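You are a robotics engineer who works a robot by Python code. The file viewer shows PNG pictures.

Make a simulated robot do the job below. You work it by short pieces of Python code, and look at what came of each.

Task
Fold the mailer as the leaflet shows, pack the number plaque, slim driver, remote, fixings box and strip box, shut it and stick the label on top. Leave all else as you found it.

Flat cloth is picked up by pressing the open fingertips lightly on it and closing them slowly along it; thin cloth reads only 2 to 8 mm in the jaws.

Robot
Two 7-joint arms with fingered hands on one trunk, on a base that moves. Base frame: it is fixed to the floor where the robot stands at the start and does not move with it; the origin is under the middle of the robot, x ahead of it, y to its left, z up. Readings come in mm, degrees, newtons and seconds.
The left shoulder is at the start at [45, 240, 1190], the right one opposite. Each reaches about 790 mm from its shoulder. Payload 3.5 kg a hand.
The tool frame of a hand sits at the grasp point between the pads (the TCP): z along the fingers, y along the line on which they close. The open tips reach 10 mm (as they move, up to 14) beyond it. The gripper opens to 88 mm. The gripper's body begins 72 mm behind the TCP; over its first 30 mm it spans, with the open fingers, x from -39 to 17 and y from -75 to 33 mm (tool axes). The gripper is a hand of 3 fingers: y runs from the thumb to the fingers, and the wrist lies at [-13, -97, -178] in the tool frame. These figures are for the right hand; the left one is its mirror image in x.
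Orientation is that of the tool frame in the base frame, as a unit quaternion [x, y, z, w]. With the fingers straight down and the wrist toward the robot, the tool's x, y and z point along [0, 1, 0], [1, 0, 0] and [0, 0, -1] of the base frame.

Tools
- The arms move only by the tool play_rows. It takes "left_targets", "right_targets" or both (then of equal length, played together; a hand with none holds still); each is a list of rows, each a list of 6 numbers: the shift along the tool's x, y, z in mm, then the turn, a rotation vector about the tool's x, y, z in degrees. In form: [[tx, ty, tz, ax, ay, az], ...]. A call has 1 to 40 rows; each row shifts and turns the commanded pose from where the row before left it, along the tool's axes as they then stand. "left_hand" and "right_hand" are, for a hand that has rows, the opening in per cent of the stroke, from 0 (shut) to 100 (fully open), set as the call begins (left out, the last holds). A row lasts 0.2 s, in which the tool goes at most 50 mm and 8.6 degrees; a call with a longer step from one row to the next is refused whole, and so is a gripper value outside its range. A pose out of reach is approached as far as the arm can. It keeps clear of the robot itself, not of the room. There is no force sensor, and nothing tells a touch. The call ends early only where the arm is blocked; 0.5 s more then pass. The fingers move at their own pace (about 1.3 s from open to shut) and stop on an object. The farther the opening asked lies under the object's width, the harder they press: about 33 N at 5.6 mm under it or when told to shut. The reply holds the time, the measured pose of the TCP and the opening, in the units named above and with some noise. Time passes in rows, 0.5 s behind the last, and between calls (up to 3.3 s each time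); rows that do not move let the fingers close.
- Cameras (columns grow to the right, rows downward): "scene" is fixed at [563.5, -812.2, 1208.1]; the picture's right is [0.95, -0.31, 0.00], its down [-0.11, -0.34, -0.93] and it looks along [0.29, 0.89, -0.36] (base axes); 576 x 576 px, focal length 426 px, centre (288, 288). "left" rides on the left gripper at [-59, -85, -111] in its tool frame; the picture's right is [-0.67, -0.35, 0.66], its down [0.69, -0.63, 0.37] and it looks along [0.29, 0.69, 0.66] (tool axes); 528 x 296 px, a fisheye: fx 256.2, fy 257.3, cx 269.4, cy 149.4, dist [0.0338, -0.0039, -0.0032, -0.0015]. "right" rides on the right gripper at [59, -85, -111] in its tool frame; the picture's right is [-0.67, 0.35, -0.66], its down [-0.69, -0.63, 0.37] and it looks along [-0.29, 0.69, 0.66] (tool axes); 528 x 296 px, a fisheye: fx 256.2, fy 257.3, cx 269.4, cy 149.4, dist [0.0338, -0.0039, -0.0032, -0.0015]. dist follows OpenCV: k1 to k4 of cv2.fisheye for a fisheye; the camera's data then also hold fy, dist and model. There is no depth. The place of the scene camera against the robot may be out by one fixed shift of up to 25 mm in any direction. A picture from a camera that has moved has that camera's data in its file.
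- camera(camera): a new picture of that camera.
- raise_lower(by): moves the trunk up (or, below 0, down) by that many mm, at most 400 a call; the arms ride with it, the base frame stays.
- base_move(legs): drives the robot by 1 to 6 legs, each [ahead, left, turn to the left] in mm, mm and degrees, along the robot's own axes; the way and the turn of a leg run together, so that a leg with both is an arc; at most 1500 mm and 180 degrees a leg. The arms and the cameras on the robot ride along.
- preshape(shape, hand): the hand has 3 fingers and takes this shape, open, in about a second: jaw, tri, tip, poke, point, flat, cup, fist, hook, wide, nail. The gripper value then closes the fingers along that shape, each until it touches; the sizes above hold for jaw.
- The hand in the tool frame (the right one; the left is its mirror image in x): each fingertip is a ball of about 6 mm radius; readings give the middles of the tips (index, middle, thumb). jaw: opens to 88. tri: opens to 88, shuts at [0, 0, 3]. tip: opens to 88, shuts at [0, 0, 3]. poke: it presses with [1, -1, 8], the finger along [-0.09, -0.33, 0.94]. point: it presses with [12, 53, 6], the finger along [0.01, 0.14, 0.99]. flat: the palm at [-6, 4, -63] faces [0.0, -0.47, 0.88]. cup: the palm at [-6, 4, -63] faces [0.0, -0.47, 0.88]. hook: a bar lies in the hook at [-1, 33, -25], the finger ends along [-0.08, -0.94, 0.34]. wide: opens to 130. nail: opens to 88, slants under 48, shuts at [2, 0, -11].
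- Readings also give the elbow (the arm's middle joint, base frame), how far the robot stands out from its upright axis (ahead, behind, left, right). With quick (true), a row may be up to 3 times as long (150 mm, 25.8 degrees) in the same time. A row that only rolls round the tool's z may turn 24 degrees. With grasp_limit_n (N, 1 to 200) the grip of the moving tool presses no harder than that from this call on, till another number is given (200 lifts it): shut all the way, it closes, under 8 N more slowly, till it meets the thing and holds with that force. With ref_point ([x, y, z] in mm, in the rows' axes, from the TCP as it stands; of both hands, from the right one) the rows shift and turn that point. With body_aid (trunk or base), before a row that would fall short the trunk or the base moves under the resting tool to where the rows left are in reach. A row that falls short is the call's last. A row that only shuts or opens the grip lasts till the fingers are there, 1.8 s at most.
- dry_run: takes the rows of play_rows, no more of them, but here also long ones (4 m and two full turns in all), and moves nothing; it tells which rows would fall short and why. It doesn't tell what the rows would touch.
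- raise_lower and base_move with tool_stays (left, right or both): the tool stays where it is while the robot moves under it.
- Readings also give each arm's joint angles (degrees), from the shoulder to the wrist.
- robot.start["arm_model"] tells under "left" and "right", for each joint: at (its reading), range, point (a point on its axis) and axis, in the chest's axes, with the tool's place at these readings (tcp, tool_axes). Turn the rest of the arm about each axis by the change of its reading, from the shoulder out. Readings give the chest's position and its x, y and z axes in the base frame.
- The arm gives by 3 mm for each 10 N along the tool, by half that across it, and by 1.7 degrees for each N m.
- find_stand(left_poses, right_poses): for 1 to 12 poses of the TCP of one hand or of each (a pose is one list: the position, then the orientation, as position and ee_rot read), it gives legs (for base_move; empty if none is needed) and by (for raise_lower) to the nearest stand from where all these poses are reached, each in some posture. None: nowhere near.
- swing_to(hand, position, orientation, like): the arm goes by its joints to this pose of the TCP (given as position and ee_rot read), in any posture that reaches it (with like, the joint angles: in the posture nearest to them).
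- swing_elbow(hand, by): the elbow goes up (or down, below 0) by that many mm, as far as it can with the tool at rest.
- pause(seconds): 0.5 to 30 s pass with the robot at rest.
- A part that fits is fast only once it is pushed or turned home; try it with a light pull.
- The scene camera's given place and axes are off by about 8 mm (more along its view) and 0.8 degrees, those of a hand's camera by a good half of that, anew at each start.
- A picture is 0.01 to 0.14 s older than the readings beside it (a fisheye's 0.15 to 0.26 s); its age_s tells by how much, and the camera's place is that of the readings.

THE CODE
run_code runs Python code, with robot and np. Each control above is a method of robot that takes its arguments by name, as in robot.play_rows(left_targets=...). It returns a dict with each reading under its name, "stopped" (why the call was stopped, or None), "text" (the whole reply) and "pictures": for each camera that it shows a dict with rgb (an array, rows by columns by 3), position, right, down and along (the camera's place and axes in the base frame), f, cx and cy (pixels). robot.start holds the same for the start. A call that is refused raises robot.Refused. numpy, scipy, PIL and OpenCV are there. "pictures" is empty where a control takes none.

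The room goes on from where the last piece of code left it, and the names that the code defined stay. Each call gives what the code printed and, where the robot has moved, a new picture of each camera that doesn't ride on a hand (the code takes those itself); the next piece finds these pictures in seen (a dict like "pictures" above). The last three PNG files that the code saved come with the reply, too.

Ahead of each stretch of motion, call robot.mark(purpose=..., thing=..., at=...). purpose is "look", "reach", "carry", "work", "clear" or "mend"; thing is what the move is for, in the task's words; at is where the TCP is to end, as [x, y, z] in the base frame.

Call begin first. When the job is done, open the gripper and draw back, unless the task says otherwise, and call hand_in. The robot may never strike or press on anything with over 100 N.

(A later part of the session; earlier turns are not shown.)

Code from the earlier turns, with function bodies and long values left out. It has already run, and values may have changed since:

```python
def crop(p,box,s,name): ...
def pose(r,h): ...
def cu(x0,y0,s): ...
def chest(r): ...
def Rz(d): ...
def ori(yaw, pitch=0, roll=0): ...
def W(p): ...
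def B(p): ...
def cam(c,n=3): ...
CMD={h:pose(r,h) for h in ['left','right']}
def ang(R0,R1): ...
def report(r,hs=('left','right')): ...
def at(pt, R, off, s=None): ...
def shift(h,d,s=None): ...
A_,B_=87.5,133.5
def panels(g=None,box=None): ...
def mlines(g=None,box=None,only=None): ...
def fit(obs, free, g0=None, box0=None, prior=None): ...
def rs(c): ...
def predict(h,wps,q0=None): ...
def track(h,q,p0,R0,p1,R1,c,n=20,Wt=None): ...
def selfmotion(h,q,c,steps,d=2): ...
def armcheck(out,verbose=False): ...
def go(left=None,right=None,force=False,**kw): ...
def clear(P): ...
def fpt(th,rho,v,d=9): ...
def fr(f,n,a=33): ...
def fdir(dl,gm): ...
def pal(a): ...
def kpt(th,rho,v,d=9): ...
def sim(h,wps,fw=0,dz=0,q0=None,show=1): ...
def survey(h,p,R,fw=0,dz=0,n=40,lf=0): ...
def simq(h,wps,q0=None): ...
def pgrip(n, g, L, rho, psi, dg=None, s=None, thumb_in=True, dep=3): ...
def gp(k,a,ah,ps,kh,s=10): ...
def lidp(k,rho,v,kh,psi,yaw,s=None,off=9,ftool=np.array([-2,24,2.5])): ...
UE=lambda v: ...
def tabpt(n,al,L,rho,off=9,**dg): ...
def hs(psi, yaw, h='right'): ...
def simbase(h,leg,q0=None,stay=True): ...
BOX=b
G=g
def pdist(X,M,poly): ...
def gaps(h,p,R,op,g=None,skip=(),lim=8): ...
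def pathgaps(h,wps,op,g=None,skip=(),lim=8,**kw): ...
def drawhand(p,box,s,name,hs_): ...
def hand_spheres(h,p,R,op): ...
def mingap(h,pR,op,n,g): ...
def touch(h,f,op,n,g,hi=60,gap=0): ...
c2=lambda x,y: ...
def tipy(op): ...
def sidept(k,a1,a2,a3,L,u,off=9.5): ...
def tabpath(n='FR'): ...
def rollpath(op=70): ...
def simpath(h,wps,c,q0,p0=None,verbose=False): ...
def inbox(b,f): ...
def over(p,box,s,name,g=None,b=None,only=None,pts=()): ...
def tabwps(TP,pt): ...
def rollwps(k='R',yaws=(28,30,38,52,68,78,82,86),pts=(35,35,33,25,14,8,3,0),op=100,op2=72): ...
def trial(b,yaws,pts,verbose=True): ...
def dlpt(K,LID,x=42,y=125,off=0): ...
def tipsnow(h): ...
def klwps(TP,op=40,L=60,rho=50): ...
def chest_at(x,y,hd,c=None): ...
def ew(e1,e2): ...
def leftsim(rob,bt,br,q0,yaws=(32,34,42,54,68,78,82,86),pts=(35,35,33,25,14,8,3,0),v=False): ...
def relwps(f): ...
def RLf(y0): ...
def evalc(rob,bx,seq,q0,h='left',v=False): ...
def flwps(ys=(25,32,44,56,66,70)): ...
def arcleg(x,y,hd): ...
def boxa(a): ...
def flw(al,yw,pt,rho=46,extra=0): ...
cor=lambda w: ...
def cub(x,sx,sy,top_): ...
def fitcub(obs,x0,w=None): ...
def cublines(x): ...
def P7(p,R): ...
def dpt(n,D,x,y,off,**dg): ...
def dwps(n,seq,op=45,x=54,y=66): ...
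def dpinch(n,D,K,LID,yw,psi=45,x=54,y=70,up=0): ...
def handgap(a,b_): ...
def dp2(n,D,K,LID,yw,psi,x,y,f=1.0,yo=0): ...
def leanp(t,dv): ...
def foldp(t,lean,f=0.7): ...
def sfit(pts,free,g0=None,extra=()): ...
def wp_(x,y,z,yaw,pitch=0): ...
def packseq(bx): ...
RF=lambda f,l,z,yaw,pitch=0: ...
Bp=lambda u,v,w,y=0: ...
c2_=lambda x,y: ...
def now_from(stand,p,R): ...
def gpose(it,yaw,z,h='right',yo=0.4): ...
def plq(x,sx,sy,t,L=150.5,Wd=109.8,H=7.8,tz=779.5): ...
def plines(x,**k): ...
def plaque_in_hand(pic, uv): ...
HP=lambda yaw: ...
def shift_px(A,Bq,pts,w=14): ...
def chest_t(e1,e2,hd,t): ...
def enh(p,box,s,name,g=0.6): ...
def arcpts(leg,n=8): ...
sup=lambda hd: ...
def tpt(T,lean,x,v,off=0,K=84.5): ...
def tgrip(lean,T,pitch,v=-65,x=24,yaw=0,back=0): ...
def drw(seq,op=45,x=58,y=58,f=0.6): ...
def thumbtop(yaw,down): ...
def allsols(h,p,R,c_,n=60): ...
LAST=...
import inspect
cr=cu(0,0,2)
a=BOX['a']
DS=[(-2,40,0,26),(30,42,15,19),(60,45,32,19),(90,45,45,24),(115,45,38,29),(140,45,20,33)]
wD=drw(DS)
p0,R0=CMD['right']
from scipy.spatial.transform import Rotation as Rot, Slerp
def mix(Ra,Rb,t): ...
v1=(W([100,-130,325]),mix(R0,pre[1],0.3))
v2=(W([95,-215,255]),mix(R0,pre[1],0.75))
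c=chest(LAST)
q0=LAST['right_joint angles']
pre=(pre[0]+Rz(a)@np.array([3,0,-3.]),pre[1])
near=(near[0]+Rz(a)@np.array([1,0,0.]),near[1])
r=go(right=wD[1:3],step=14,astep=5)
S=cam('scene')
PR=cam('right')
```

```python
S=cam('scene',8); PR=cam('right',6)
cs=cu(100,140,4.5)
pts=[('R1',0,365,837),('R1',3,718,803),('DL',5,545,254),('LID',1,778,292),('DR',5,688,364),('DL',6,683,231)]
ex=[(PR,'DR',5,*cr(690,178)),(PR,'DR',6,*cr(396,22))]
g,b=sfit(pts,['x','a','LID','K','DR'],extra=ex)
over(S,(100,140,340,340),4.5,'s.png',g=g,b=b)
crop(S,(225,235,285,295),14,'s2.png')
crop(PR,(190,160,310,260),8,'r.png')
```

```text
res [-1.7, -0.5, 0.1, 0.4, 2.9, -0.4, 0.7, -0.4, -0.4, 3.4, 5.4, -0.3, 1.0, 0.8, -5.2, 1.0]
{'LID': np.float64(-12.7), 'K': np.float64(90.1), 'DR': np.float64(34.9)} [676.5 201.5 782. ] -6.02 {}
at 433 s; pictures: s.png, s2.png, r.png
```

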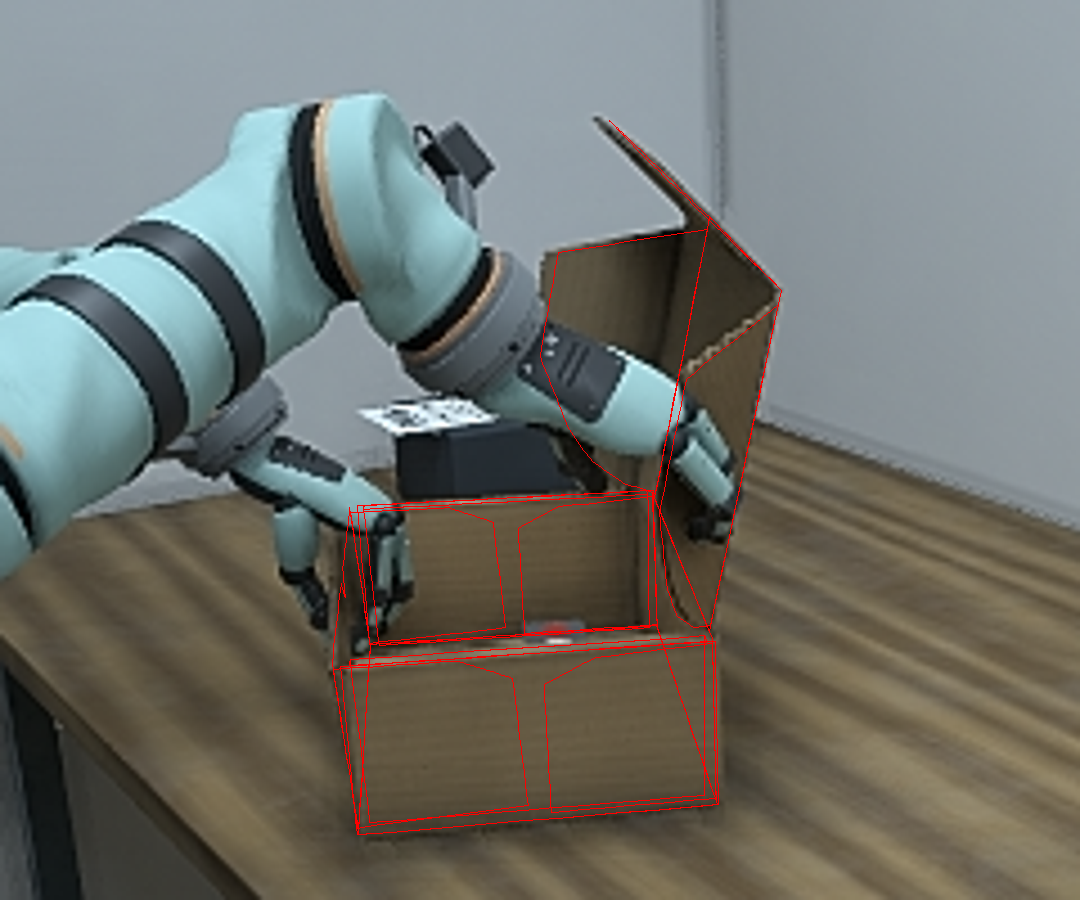

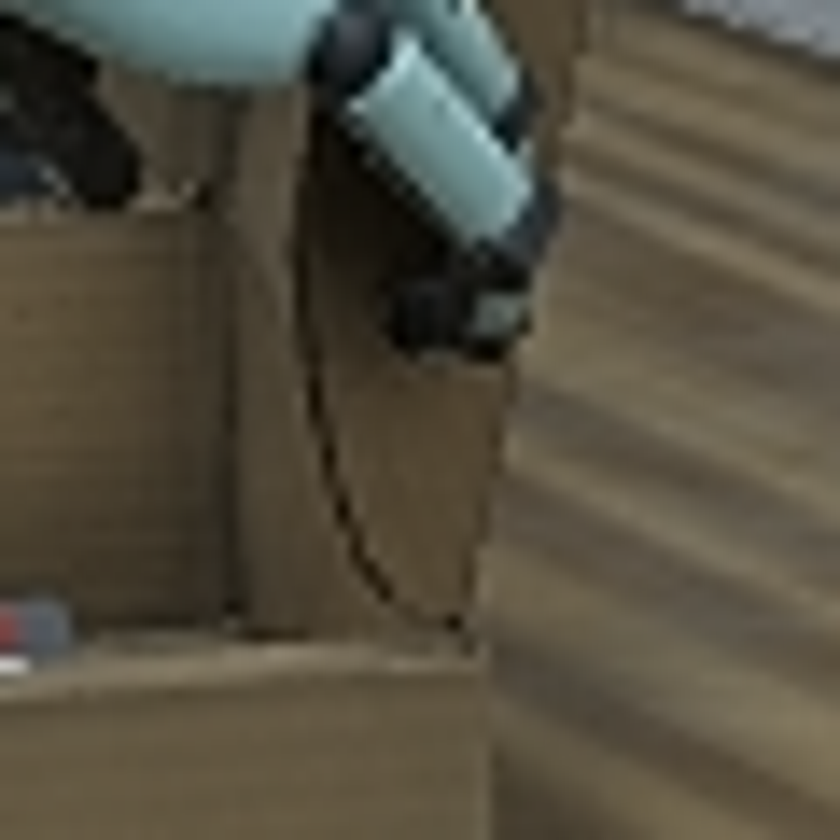

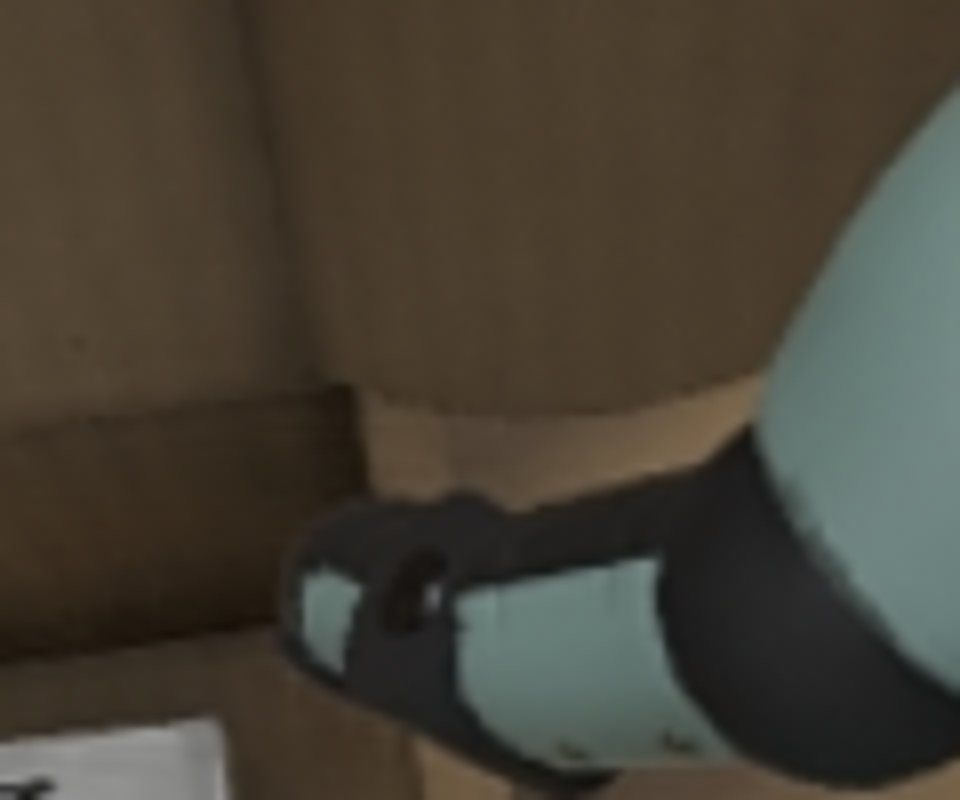

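```python
wq=drw([(78,45,39,25)])
print(B(wq[0][0]).round(1),B(CMD['right'][0]).round(1))
r=go(right=wq,step=10,astep=5)
S=cam('scene',5); PR=cam('right')
G.update(DR=65,LID=90-18-88,K=88)
over(S,(100,140,340,340),4.5,'s.png')
over(PR,(0,0,528,296),2,'r.png'); crop(S,(225,235,285,295),14,'s2.png')
```

```text
[  52.3 -126.7  171. ] [  51.7 -144.9  163.9]
right B [  53.4 -128.   170.1] err [ 1.1 -1.3 -0.9] aerr 0.7 w 43.5 q [15, 9, -23, 105, 19, -98, 128] elb [384.0, -143.0, 1021.0]
   tipsB [[78.4, -142.0, 164.9], [67.1, -149.3, 157.7], [32.8, -108.8, 173.6]]
t 434.0 stopped None chest [189.1, 93.9, 1303.5]
at 434 s; pictures: scene, s.png, r.png, s2.png
```

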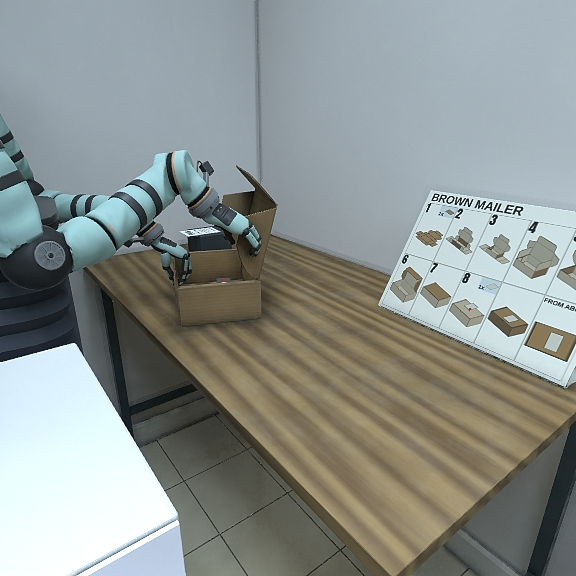

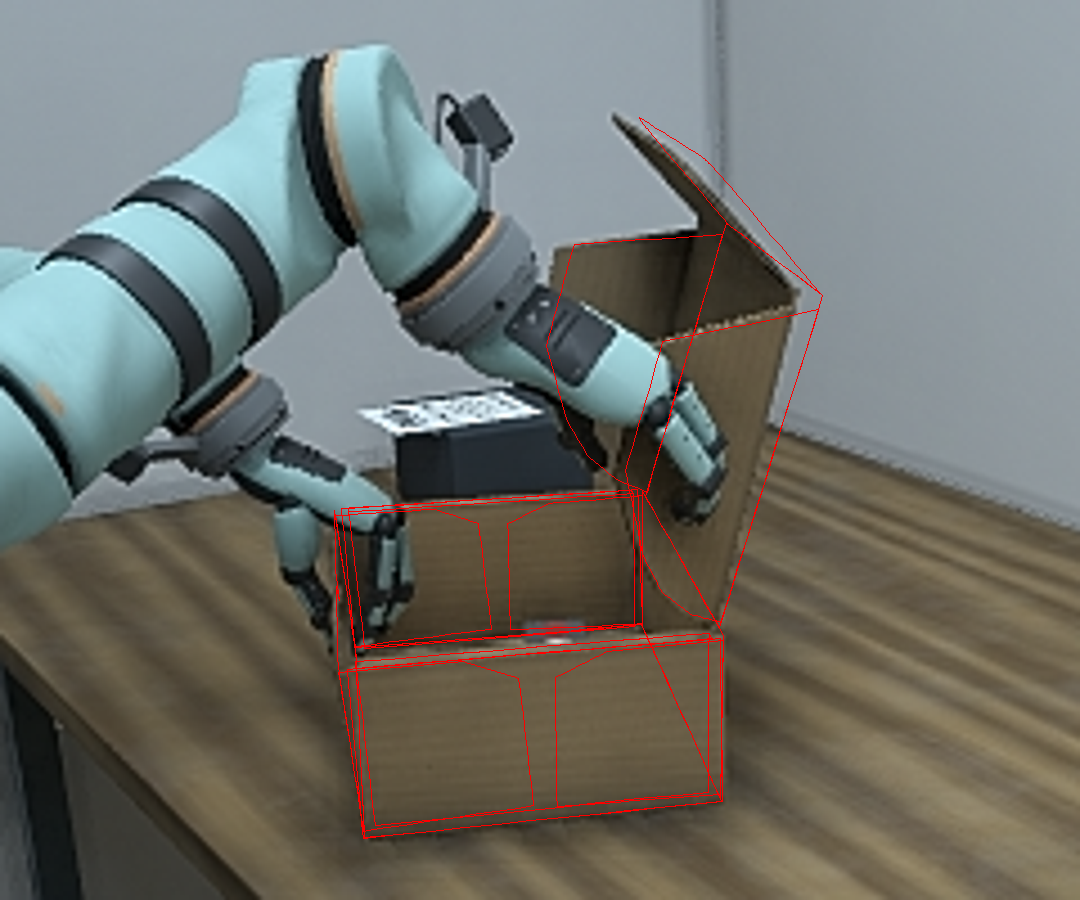

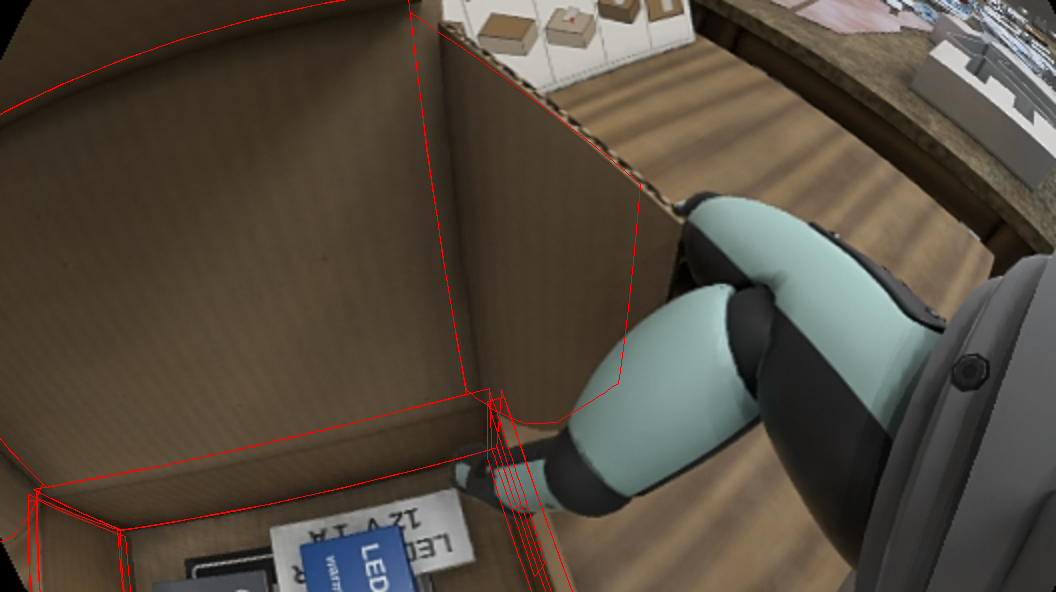

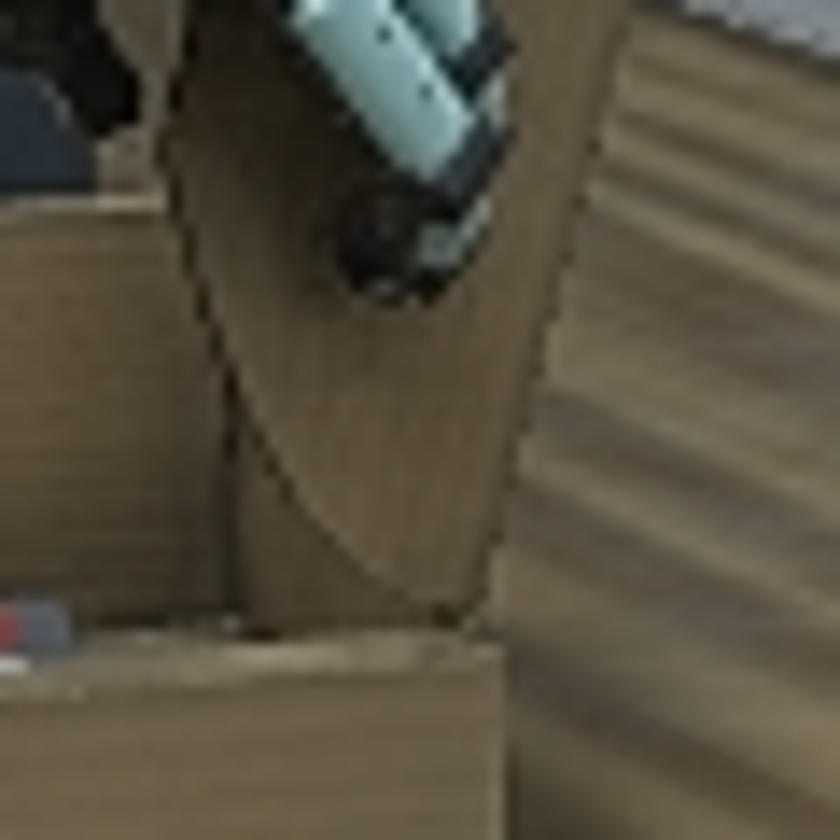

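```python
pts=[('R1',0,366,837),('R1',3,721,803),('DL',5,555,250),('LID',1,796,296),('DR',5,664,341),('DR',4,615,448),('DL',6,694,231),('L1',2,349,510)][:-1]
ex=[(PR,'DR',5,*cr(682,222)),(PR,'DR',6,*cr(440,26))]
g,b=sfit(pts,['a','LID','K','DR','y'],extra=ex)
p,R=pose(LAST,'right'); print(gaps('right',p,R,48,g,lim=15))
DS2=[(90,45,45,20),(115,45,38,25),(138,45,20,29)]
G.update(K=86.5)
w3=drw(DS2,op=48,x=60)
for w,(D,_,_,lean) in zip(w3,DS2): print(B(w[0]).round(1),gaps('right',w[0],w[1],48,dict(DR=D,K=84.5,LID=90-lean-84.5),lim=15),gaps('right',w[0],w[1],48,dict(DR=D,K=87,LID=90-lean+8-87),lim=15))
res=simpath('right',w3,chest(LAST),LAST['right_joint angles'],verbose=True)
```

```text
res [0.2, 1.8, 1.6, 0.7, -0.2, -0.5, 1.9, 0.7, -5.5, 0.9, -2.7, 6.0, 2.3, 1.4, 0.1, -1.0, -1.3, -0.9]
{'LID': np.float64(-22.9), 'K': np.float64(95.2), 'DR': np.float64(67.2)} [673.5 194.3 782. ] -3.03 {}
['DR:index3 1']
[  40.8 -111.9  169.3] ['DR:index3 -1'] ['DR:index3 -1']
[ 45.9 -88.8 173.7] ['DR:index3 -1'] ['DR:index3 -6']
[ 57.4 -73.4 172.4] ['DR:index3 -1'] ['DR:index3 -8']
   [ 15.   4. -26. 103.   9. -99. 135.] [ 371. -121. 1017.] [165. 381. 625.] 0.0
   [ 18.   5. -25. 101.  17. -98. 129.] [ 389. -118. 1024.] [185. 401. 625.] 0.0
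   [ 23.  13. -25.  97.  34. -84. 112.] [ 421. -153. 1039.] [156. 399. 629.] 0.0
at 434 s; pictures: none, as the robot has not moved
```

```python
w3[0]=(w3[0][0]+Rz(a)@np.array([4,0,0.]),w3[0][1])
r=go(right=w3[:2],step=12,astep=5)
S=cam('scene',5); PR=cam('right')
G.update(DR=110,LID=90-22-86.5)
over(S,(100,140,340,340),4.5,'s.png')
over(PR,(0,0,528,296),2,'r.png'); PL=cam('left'); over(PL,(0,0,528,296),2,'l.png')
```

```text
right B [ 45.6 -89.5 174.2] err [-0.3 -0.6  0.5] aerr 0.3 w 41.4 q [20, 10, -30, 102, 21, -100, 136] elb [406.0, -138.0, 1029.0]
   tipsB [[67.1, -100.1, 170.1], [61.2, -110.0, 160.8], [24.5, -70.9, 177.8]]
t 435.4 stopped None chest [188.7, 94.2, 1303.2]
at 435 s; pictures: scene, s.png, r.png, l.png
```

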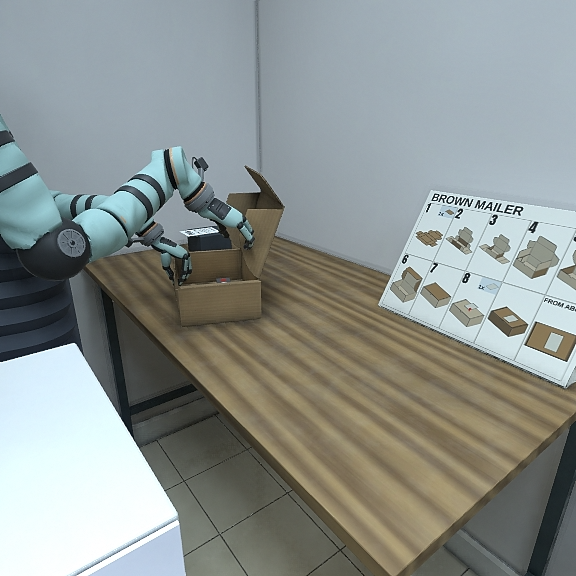

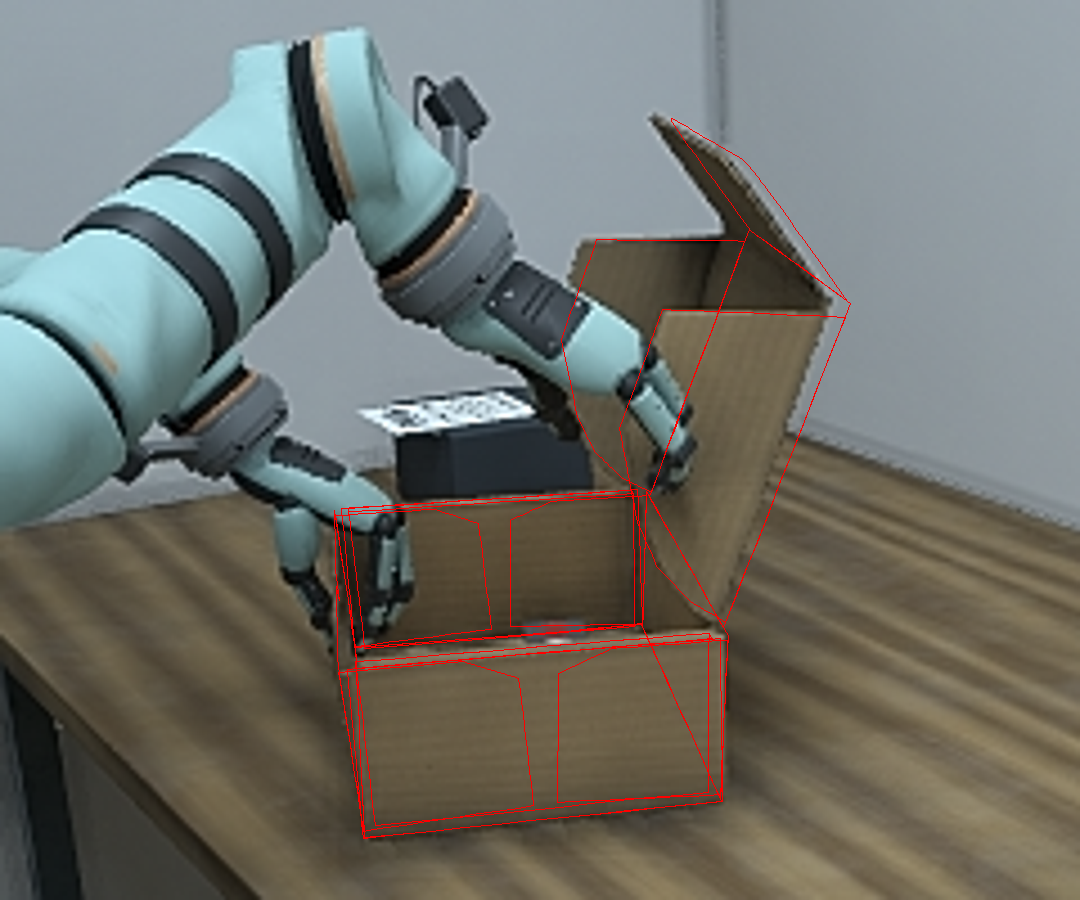

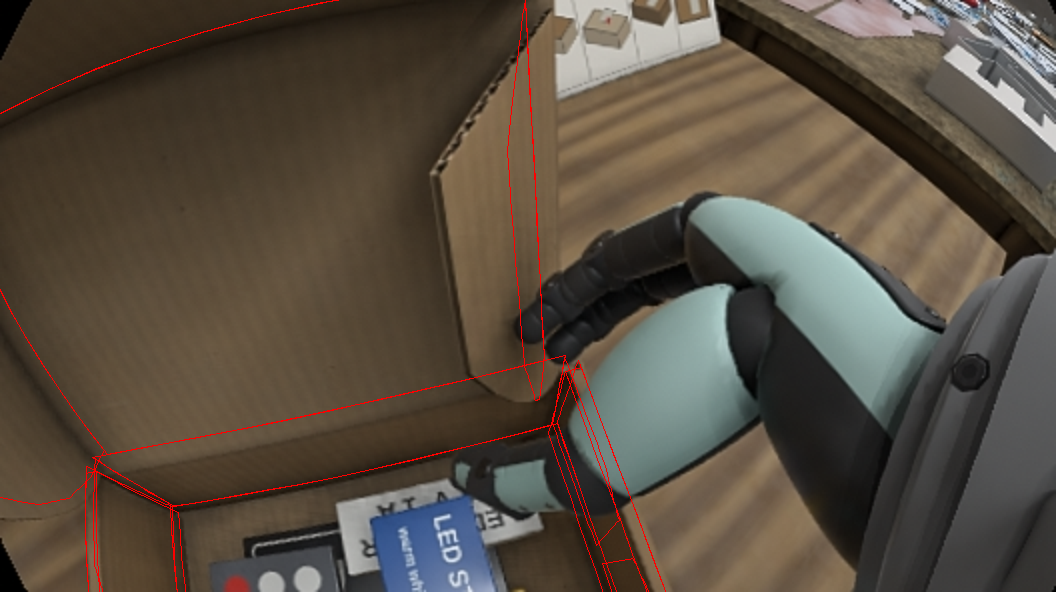

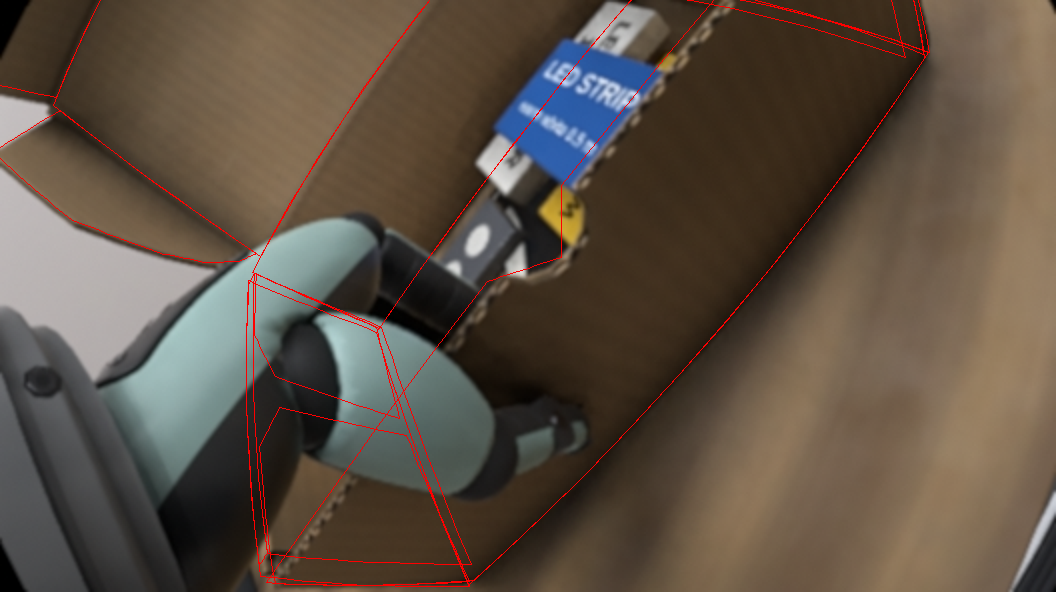

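```python
pts=[('R1',0,366,837),('R1',3,721,803),('DL',5,584,240),('LID',1,829,303),('DR',5,664,311),('DL',6,718,236)]
ex=[(PR,'DR',5,*cr(435,176)),(PR,'DR',6,*cr(552,8)),(PR,'DR',4,*cr(468,374))]
g,b=sfit(pts,['a','LID','DR','y','x'],extra=ex)
g,b=fit(ex+[(PR,'K',1,*cr(566,368)),(PR,'base',2,*cr(174,508)),(PR,'base',1,*cr(553,426))],['LID','DR','x','y','a'],G,BOX)
over(PR,(0,0,528,296),2,'r.png',g=g,b=b)
```

```text
res [-2.2, 1.9, -0.6, 1.0, -1.2, 1.0, 1.0, -0.4, -0.6, 0.6, 2.2, 0.7, -0.0, 0.3, -0.2, -3.3, -0.2, 0.5]
{'LID': np.float64(-16.2), 'DR': np.float64(127.9)} [668.7 194.7 782. ] -3.13 {}
res [0.2, -0.3, -3.9, -2.5, -0.7, 2.4, 3.6, -2.4, -0.6, -2.0, 5.1, 1.9]
{'LID': np.float64(-17.0), 'DR': np.float64(123.9)} [671.7 201.6 782. ] -4.99 {}
at 435 s; pictures: r.png
```

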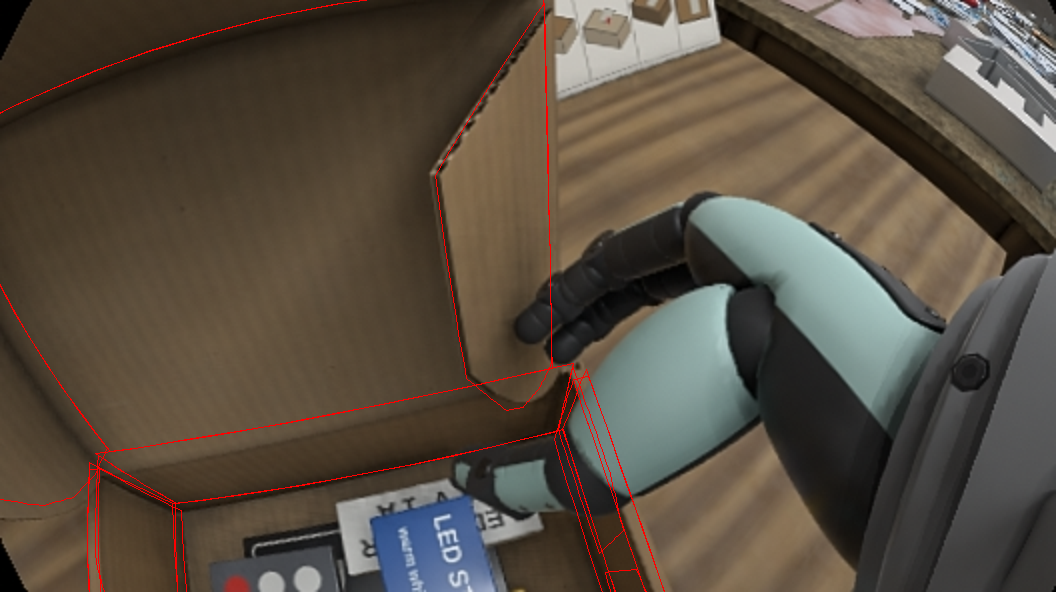

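```python
w4=drw([(129,45,28,27)],op=48,x=60); print(B(w4[0][0]).round(1))
r=go(right=w4,step=10,astep=5)
S=cam('scene',5); PR=cam('right')
G.update(DR=137,LID=90-24-86.5)
over(S,(100,140,340,340),4.5,'s.png')
over(PR,(0,0,528,296),2,'r.png')
```

```text
[ 50.9 -78.8 173.5]
right B [ 51.2 -79.8 173.5] err [ 0.3 -1.  -0. ] aerr 0.3 w 42.5 q [23, 15, -30, 101, 29, -92, 128] elb [424.0, -156.0, 1038.0]
   tipsB [[76.6, -87.0, 166.0], [69.5, -96.9, 158.9], [27.3, -65.1, 178.3]]
t 436.5 stopped None chest [189.6, 95.2, 1302.1]
at 436 s; pictures: scene, s.png, r.png
```

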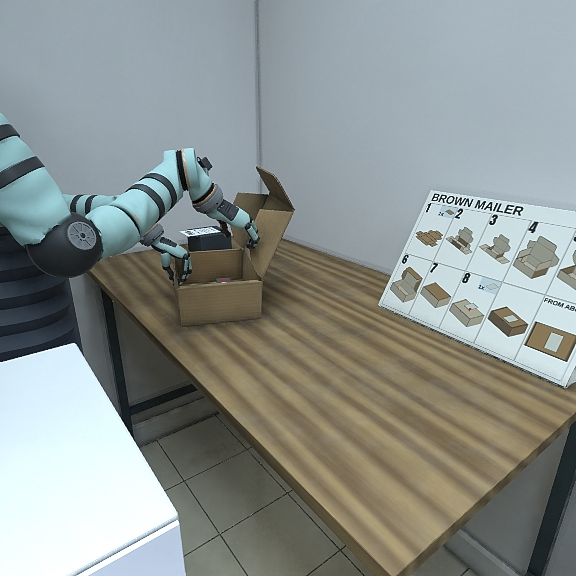

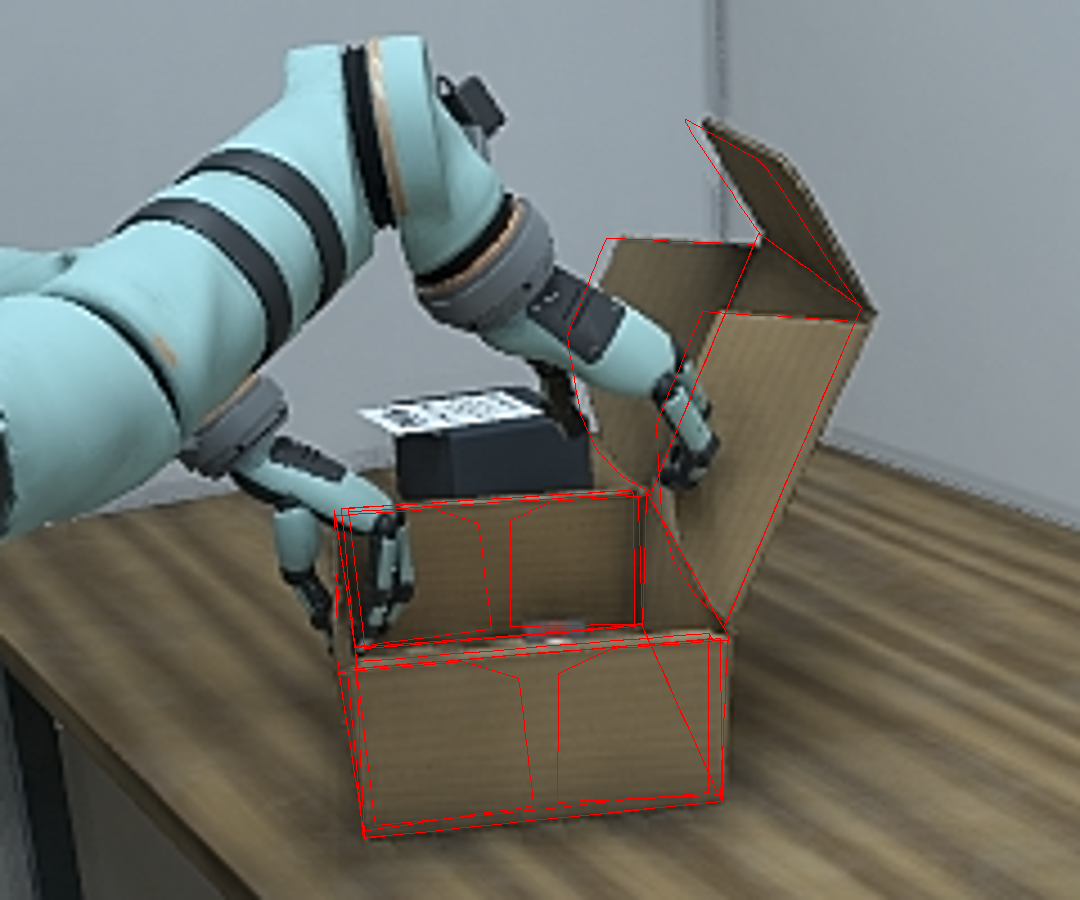

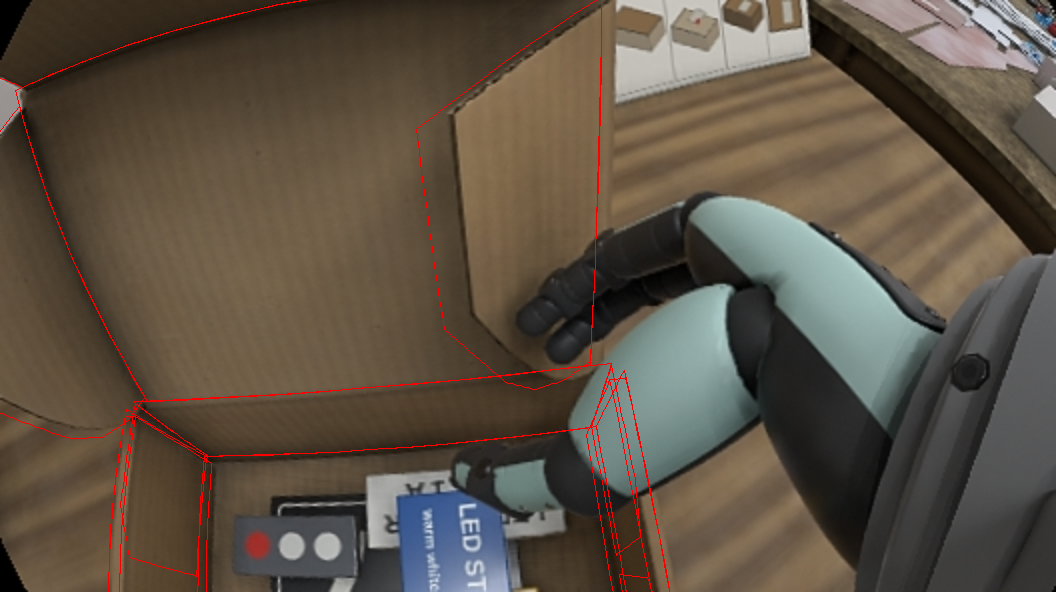

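```python
pts=[('R1',0,366,837),('R1',3,723,803),('DL',5,621,238),('LID',1,875,315),('DR',5,721,312),('DL',6,754,244)]
ex=[(PR,'DR',5,*cr(452,114)),(PR,'DR',4,*cr(472,314)),(PR,'LID',2,*cr(21,92))]
g,b=sfit(pts,['a','LID','DR','y','x','K'],extra=ex)
g,b=fit(ex+[(PR,'base',2,*cr(208,458)),(PR,'DR',(0,160),*cr(609,3)),(PR,'LID',3,*cr(140,403))],['LID','DR','x','y','a'],G,BOX)
over(PR,(0,0,528,296),2,'r.png',g=g,b=b)
```

```text
res [-0.4, 1.9, 0.2, 0.1, -1.9, 0.5, 2.0, -0.9, -1.8, -0.1, 1.0, 0.9, -1.1, -0.5, 0.9, 0.6, -0.0, -1.1]
{'LID': np.float64(-15.2), 'DR': np.float64(131.0), 'K': np.float64(80.4)} [668.9 196.2 782. ] -1.59 {}
res [-1.3, 0.2, 0.5, 2.4, 1.2, -1.5, 0.7, 0.6, -2.9, -1.7, 6.5, 0.6]
{'LID': np.float64(-22.0), 'DR': np.float64(132.9)} [674.3 194.9 782. ] -2.08 {}
at 436 s; pictures: r.png
```

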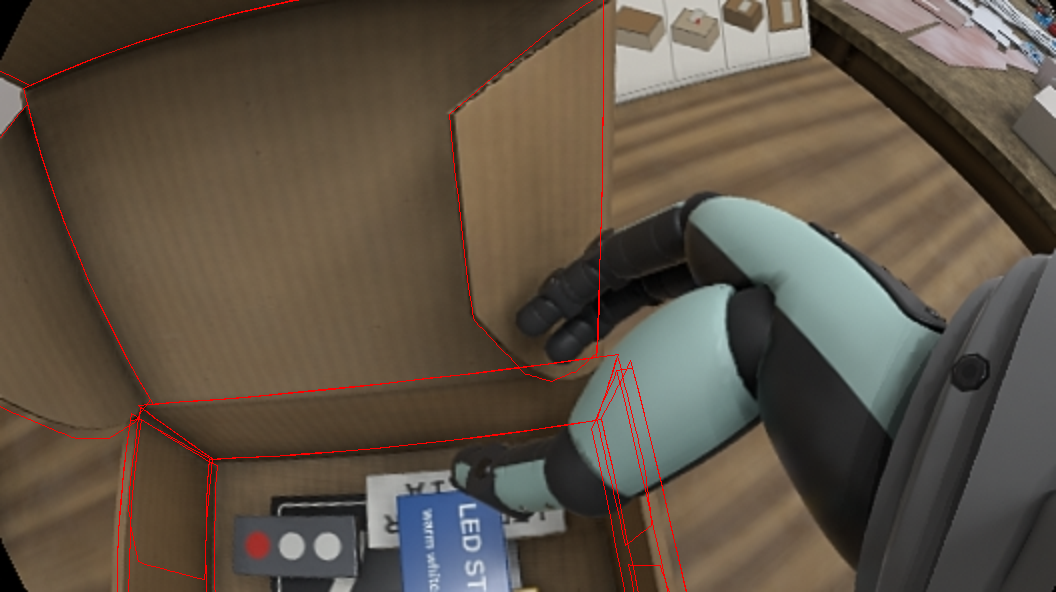

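```python
r=go(right=[shift('right',[5,8,-1])],n=2)
PR=cam('right'); S=cam('scene',4)
over(S,(100,140,340,340),4.5,'s.png')
over(PR,(0,0,528,296),2,'r.png',g=dict(g,DR=138,LID=-25),b=b)
```

```text
right B [ 55.9 -70.1 173.3] err [-0.   0.7  0.8] aerr 0.2 w 43.1 q [24, 14, -30, 99, 29, -91, 128] elb [430.0, -150.0, 1039.0]
   tipsB [[81.2, -78.2, 166.2], [74.2, -87.2, 158.7], [32.0, -55.4, 178.1]]
t 437.4 stopped None chest [189.4, 95.1, 1302.1]
at 437 s; pictures: scene, s.png, r.png
```

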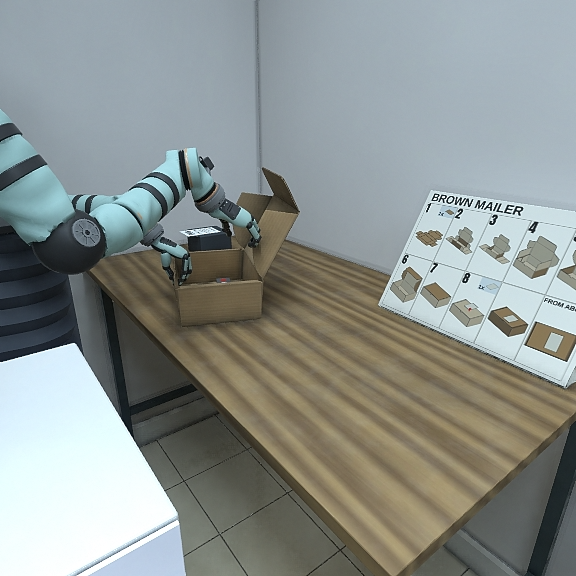

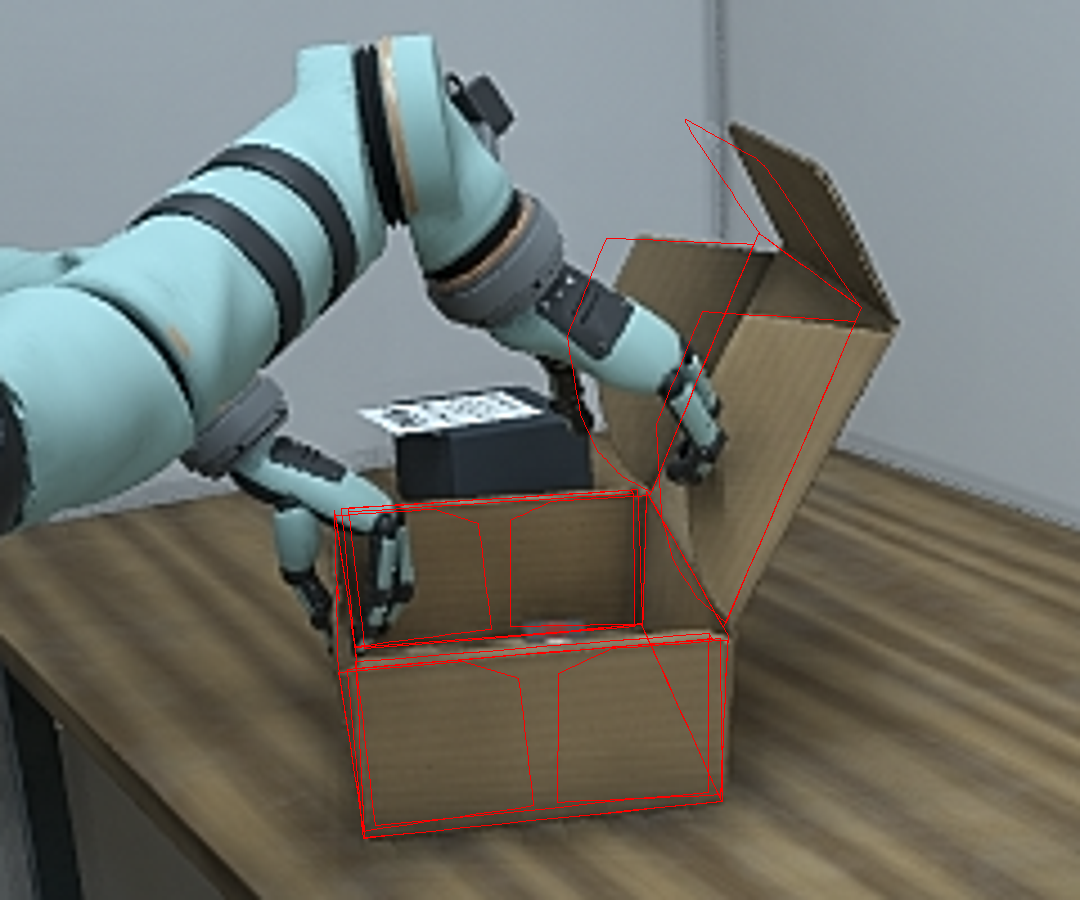

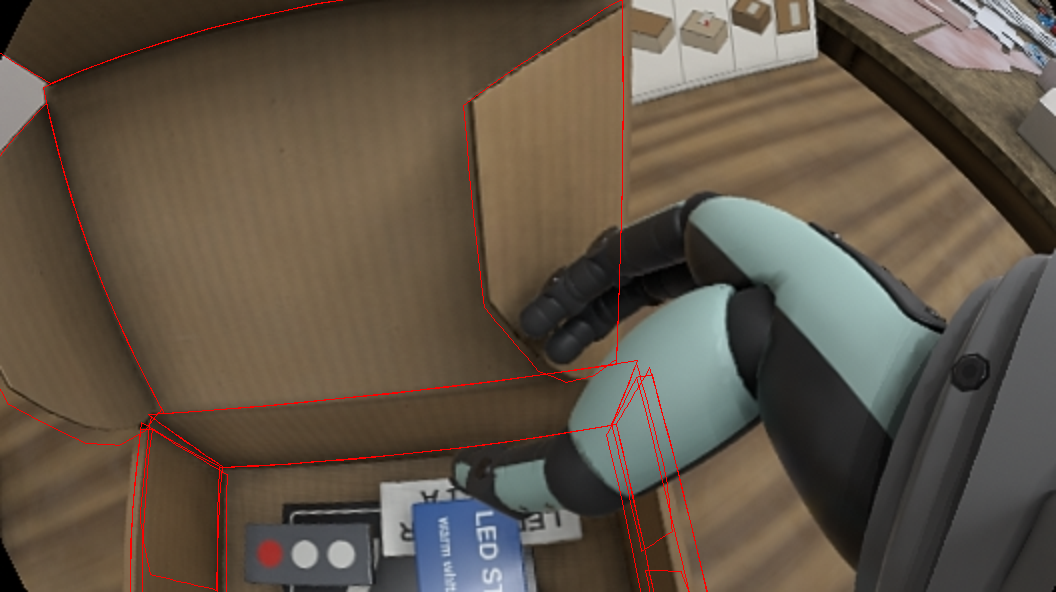

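```python
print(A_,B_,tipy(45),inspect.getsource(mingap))
G.update(K=85.5,LID=-21.5,DL=91.5,DR=92,T=58)
def tk(phi,T,x,pitch,v=0,yaw=0,op=45,K=88,extra=0):
    lean=phi-90; g={'K':K,'LID':90-lean-K,'T':T}
    fn=lambda of: at(tpt(T,lean,x,v,of,K=K),ori(yaw,pitch),[-2,tipy(op),2.5])
    of=touch('right',fn,op,'T',g,hi=25)
    return fn(of+extra),g,of
seq=[(116,58,66,32,85.5),(100,62,64,25,88),(80,65,62,22,89),(62,68,60,25,90),(46,72,58,32,90),(40,88,55,42,90),(34,103,53,50,89),(28,108,52,54,89),(23,106,51,56,89)]
wT=[]
for phi,T,x,pit,K in seq:
    w,g,of=tk(phi,T,x,pit,v=5,yaw=5,K=K); wT.append(w)
    print(phi,T,of,B(w[0]).round(),'tip',tpt(T,phi-90,81,0,K=K).round(),gaps('right',w[0],w[1],45,g,lim=12))
p0,R0=CMD['right']
b1=(W([44,-112,174]),R0); b2=(W([25,-165,215]),mix(R0,wT[0][1],0.15)); b3=(W([50,-120,320]),mix(R0,wT[0][1],0.7)); b4=(wT[0][0]+Rz(a)@np.array([-8,-15,45.]),wT[0][1]); b5=(wT[0][0]+Rz(a)@np.array([6,0,5.]),wT[0][1])
pathgaps('right',[b1,b2,b3,b4,b5],45,lim=10)
res=simpath('right',[b1,b2,b3,b4,b5]+wT,chest(LAST),LAST['right_joint angles'],verbose=True)
print([j['range'] for j in robot.start['arm_model']['right']['joints']] if 'joints' in robot.start['arm_model']['right'] else robot.start['arm_model']['right'])
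```

```text
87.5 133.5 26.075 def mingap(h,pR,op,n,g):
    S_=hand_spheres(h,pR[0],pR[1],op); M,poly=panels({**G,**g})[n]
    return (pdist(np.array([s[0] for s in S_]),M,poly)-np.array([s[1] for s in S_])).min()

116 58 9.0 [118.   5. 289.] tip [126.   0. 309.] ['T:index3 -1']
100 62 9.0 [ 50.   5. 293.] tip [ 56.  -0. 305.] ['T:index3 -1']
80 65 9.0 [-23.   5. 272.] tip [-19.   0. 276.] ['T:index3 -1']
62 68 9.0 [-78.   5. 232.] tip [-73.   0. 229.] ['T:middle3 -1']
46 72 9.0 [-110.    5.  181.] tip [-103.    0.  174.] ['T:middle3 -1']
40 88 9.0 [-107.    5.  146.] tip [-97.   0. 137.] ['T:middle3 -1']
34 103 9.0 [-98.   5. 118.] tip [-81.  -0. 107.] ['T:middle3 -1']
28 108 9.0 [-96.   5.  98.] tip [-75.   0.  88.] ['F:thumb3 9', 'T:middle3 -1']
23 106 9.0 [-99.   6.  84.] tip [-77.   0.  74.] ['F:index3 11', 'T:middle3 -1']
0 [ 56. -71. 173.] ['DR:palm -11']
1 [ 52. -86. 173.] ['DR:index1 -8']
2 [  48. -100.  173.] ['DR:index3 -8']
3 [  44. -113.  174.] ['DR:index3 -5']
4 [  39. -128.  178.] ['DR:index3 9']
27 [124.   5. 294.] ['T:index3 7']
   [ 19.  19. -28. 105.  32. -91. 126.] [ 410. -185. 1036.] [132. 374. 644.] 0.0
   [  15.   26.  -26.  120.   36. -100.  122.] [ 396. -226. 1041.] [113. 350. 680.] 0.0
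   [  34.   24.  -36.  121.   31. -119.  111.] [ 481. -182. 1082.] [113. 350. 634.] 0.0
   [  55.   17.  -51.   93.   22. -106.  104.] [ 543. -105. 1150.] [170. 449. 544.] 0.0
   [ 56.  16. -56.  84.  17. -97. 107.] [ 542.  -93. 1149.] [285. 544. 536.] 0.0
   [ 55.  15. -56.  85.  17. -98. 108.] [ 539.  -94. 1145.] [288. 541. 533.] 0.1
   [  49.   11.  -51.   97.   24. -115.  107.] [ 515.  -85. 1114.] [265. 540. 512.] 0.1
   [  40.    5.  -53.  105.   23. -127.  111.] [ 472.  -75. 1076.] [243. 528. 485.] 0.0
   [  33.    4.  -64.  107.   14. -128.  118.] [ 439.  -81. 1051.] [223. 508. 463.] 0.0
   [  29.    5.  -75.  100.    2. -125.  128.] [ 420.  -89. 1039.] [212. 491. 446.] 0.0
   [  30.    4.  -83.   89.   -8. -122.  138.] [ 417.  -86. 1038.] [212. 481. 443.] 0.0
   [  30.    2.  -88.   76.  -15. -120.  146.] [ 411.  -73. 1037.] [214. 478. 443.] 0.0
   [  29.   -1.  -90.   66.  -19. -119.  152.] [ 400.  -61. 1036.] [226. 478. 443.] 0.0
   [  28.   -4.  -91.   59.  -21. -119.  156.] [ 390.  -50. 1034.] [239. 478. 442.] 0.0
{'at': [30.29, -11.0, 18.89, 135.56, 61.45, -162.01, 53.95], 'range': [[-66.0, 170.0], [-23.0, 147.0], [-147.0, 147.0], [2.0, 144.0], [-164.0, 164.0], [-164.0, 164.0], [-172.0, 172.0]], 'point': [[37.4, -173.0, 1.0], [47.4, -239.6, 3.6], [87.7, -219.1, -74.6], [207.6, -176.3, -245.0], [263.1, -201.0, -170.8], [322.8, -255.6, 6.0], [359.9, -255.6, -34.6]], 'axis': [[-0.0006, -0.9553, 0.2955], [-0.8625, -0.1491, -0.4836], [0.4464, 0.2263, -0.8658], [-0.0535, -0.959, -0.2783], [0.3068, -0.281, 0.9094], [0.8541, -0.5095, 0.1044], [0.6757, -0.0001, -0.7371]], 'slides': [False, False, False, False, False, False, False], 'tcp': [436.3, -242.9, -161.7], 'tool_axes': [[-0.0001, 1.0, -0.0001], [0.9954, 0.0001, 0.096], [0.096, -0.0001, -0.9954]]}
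at 437 s; pictures: none, as the robot has not moved
```

```python
seq=[(116,58,64,34,85.5,-10,15),(100,62,62,28,88,-8,20),(80,65,60,25,89,-4,25),(62,68,58,28,90,0,28),(46,72,56,33,90,3,30),(40,88,54,43,90,5,30),(34,103,52,52,89,5,30),(28,108,51,56,89,5,30),(23,106,50,58,89,5,30)]
wT=[];gT=[]
for phi,T,x,pit,K,v,yw in seq:
    w,g,of=tk(phi,T,x,pit,v=v,yaw=yw,K=K,op=49); wT.append(w); gT.append(g)
    print(phi,T,of,B(w[0]).round(),'tip',tpt(T,phi-90,81,0,K=K).round(),gaps('right',w[0],w[1],49,g,lim=12))
b1=(W([42,-116,174]),R0); b2=(W([28,-160,220]),mix(R0,wT[0][1],0.15)); b3=(W([55,-110,320]),mix(R0,wT[0][1],0.7)); b4=(wT[0][0]+Rz(a)@np.array([-8,-15,45.]),wT[0][1]); b5=(wT[0][0]+Rz(a)@np.array([6,0,5.]),wT[0][1])
pathgaps('right',[b1,b2,b3,b4,b5],49,lim=10)
res=simpath('right',[b1,b2,b3,b4,b5]+wT,chest(LAST),LAST['right_joint angles'],verbose=True)
go(right=[b1,b2,b3,b4,b5]+wT,dry=True)
print(CMD['left'][1].T@Rz(a), B(CMD['left'][0]))
```

```text
116 58 10.0 [119. -14. 286.] tip [126.   0. 309.] ['T:index3 -1']
100 62 10.0 [ 53. -15. 290.] tip [ 56.  -0. 305.] ['T:index3 -1']
80 65 10.0 [-21. -13. 271.] tip [-19.   0. 276.] ['T:index3 -0']
62 68 9.0 [-75. -10. 230.] tip [-73.   0. 229.] ['T:middle3 -1']
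46 72 10.0 [-108.   -8.  181.] tip [-103.    0.  174.] ['T:middle3 -1']
40 88 11.0 [-107.   -4.  147.] tip [-97.   0. 137.] ['T:middle3 -1']
34 103 12.0 [-99.  -3. 118.] tip [-81.  -0. 107.] ['T:middle3 -1']
28 108 12.0 [-98.  -2.  97.] tip [-75.   0.  88.] ['F:thumb3 9', 'T:middle3 -1']
23 106 12.0 [-101.   -2.   83.] tip [-77.   0.  74.] ['F:index3 10', 'T:middle3 -1']
0 [ 56. -71. 173.] ['DR:palm -11']
1 [ 51. -86. 173.] ['DR:index1 -7']
2 [  47. -101.  173.] ['DR:middle3 -7']
3 [  43. -114.  174.] ['DR:index3 -4']
4 [  39. -126.  177.] ['DR:index3 8']
25 [125. -14. 291.] ['T:index3 7']
   [ 18.  19. -28. 106.  32. -91. 126.] [ 407. -189. 1035.] [130. 370. 644.] 0.0
   [ 16.  26. -26. 119.  36. -99. 121.] [ 401. -227. 1043.] [114. 353. 683.] 0.0
   [  34.   29.  -38.  121.   30. -107.  106.] [ 486. -203. 1093.] [114. 353. 647.] 0.0
   [ 51.  26. -51. 101.  19. -91.  95.] [ 541. -155. 1146.] [170. 438. 593.] 0.0
   [ 52.  24. -56.  92.  13. -84.  98.] [ 539. -142. 1142.] [254. 499. 584.] 0.0
   [ 51.  24. -56.  93.  12. -84.  98.] [ 536. -143. 1138.] [252. 495. 582.] 0.1
   [ 46.  24. -54. 107.  22. -94.  95.] [ 523. -154. 1121.] [229. 483. 573.] 0.1
   [  40.   23.  -57.  117.   23. -101.   95.] [ 499. -159. 1095.] [199. 460. 558.] 0.0
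   [ 35.  23. -67. 119.  10. -99. 100.] [ 472. -168. 1072.] [169. 430. 544.] 0.0
   [ 31.  23. -78. 114.  -7. -92. 107.] [ 451. -175. 1058.] [152. 405. 535.] 0.0
   [ 29.  21. -85. 103. -26. -88. 120.] [ 440. -172. 1050.] [148. 390. 534.] 0.0
   [ 28.  18. -88.  90. -41. -87. 133.] [ 429. -160. 1042.] [148. 385. 534.] 0.0
   [ 27.  15. -89.  81. -48. -88. 141.] [ 419. -148. 1036.] [152. 385. 537.] 0.0
   [ 26.  13. -90.  75. -51. -89. 146.] [ 411. -138. 1031.] [159. 385. 536.] 0.0
right: cab 114/351 wall 769/535 elbow zmin 1031 wrist zmin 878 end elb [ 410. -138. 1031.] q [ 26.  13. -90.  75. -51. -89. 146.] e 0.3
DRY 24 every row is in reach
right fingertips at the last pose, as now bent (base frame): [[585.0, 218.0, 887.0], [591.0, 207.0, 887.0], [560.0, 201.0, 840.0]]
[[ 1.10044202e-01  9.93926694e-01  2.08378298e-19]
 [ 9.93926694e-01 -1.10044202e-01 -2.47535493e-19]
 [-2.23101311e-19  2.34352599e-19 -1.00000000e+00]] [-90.95798664  37.60700708  32.        ]
at 437 s; pictures: scene
```

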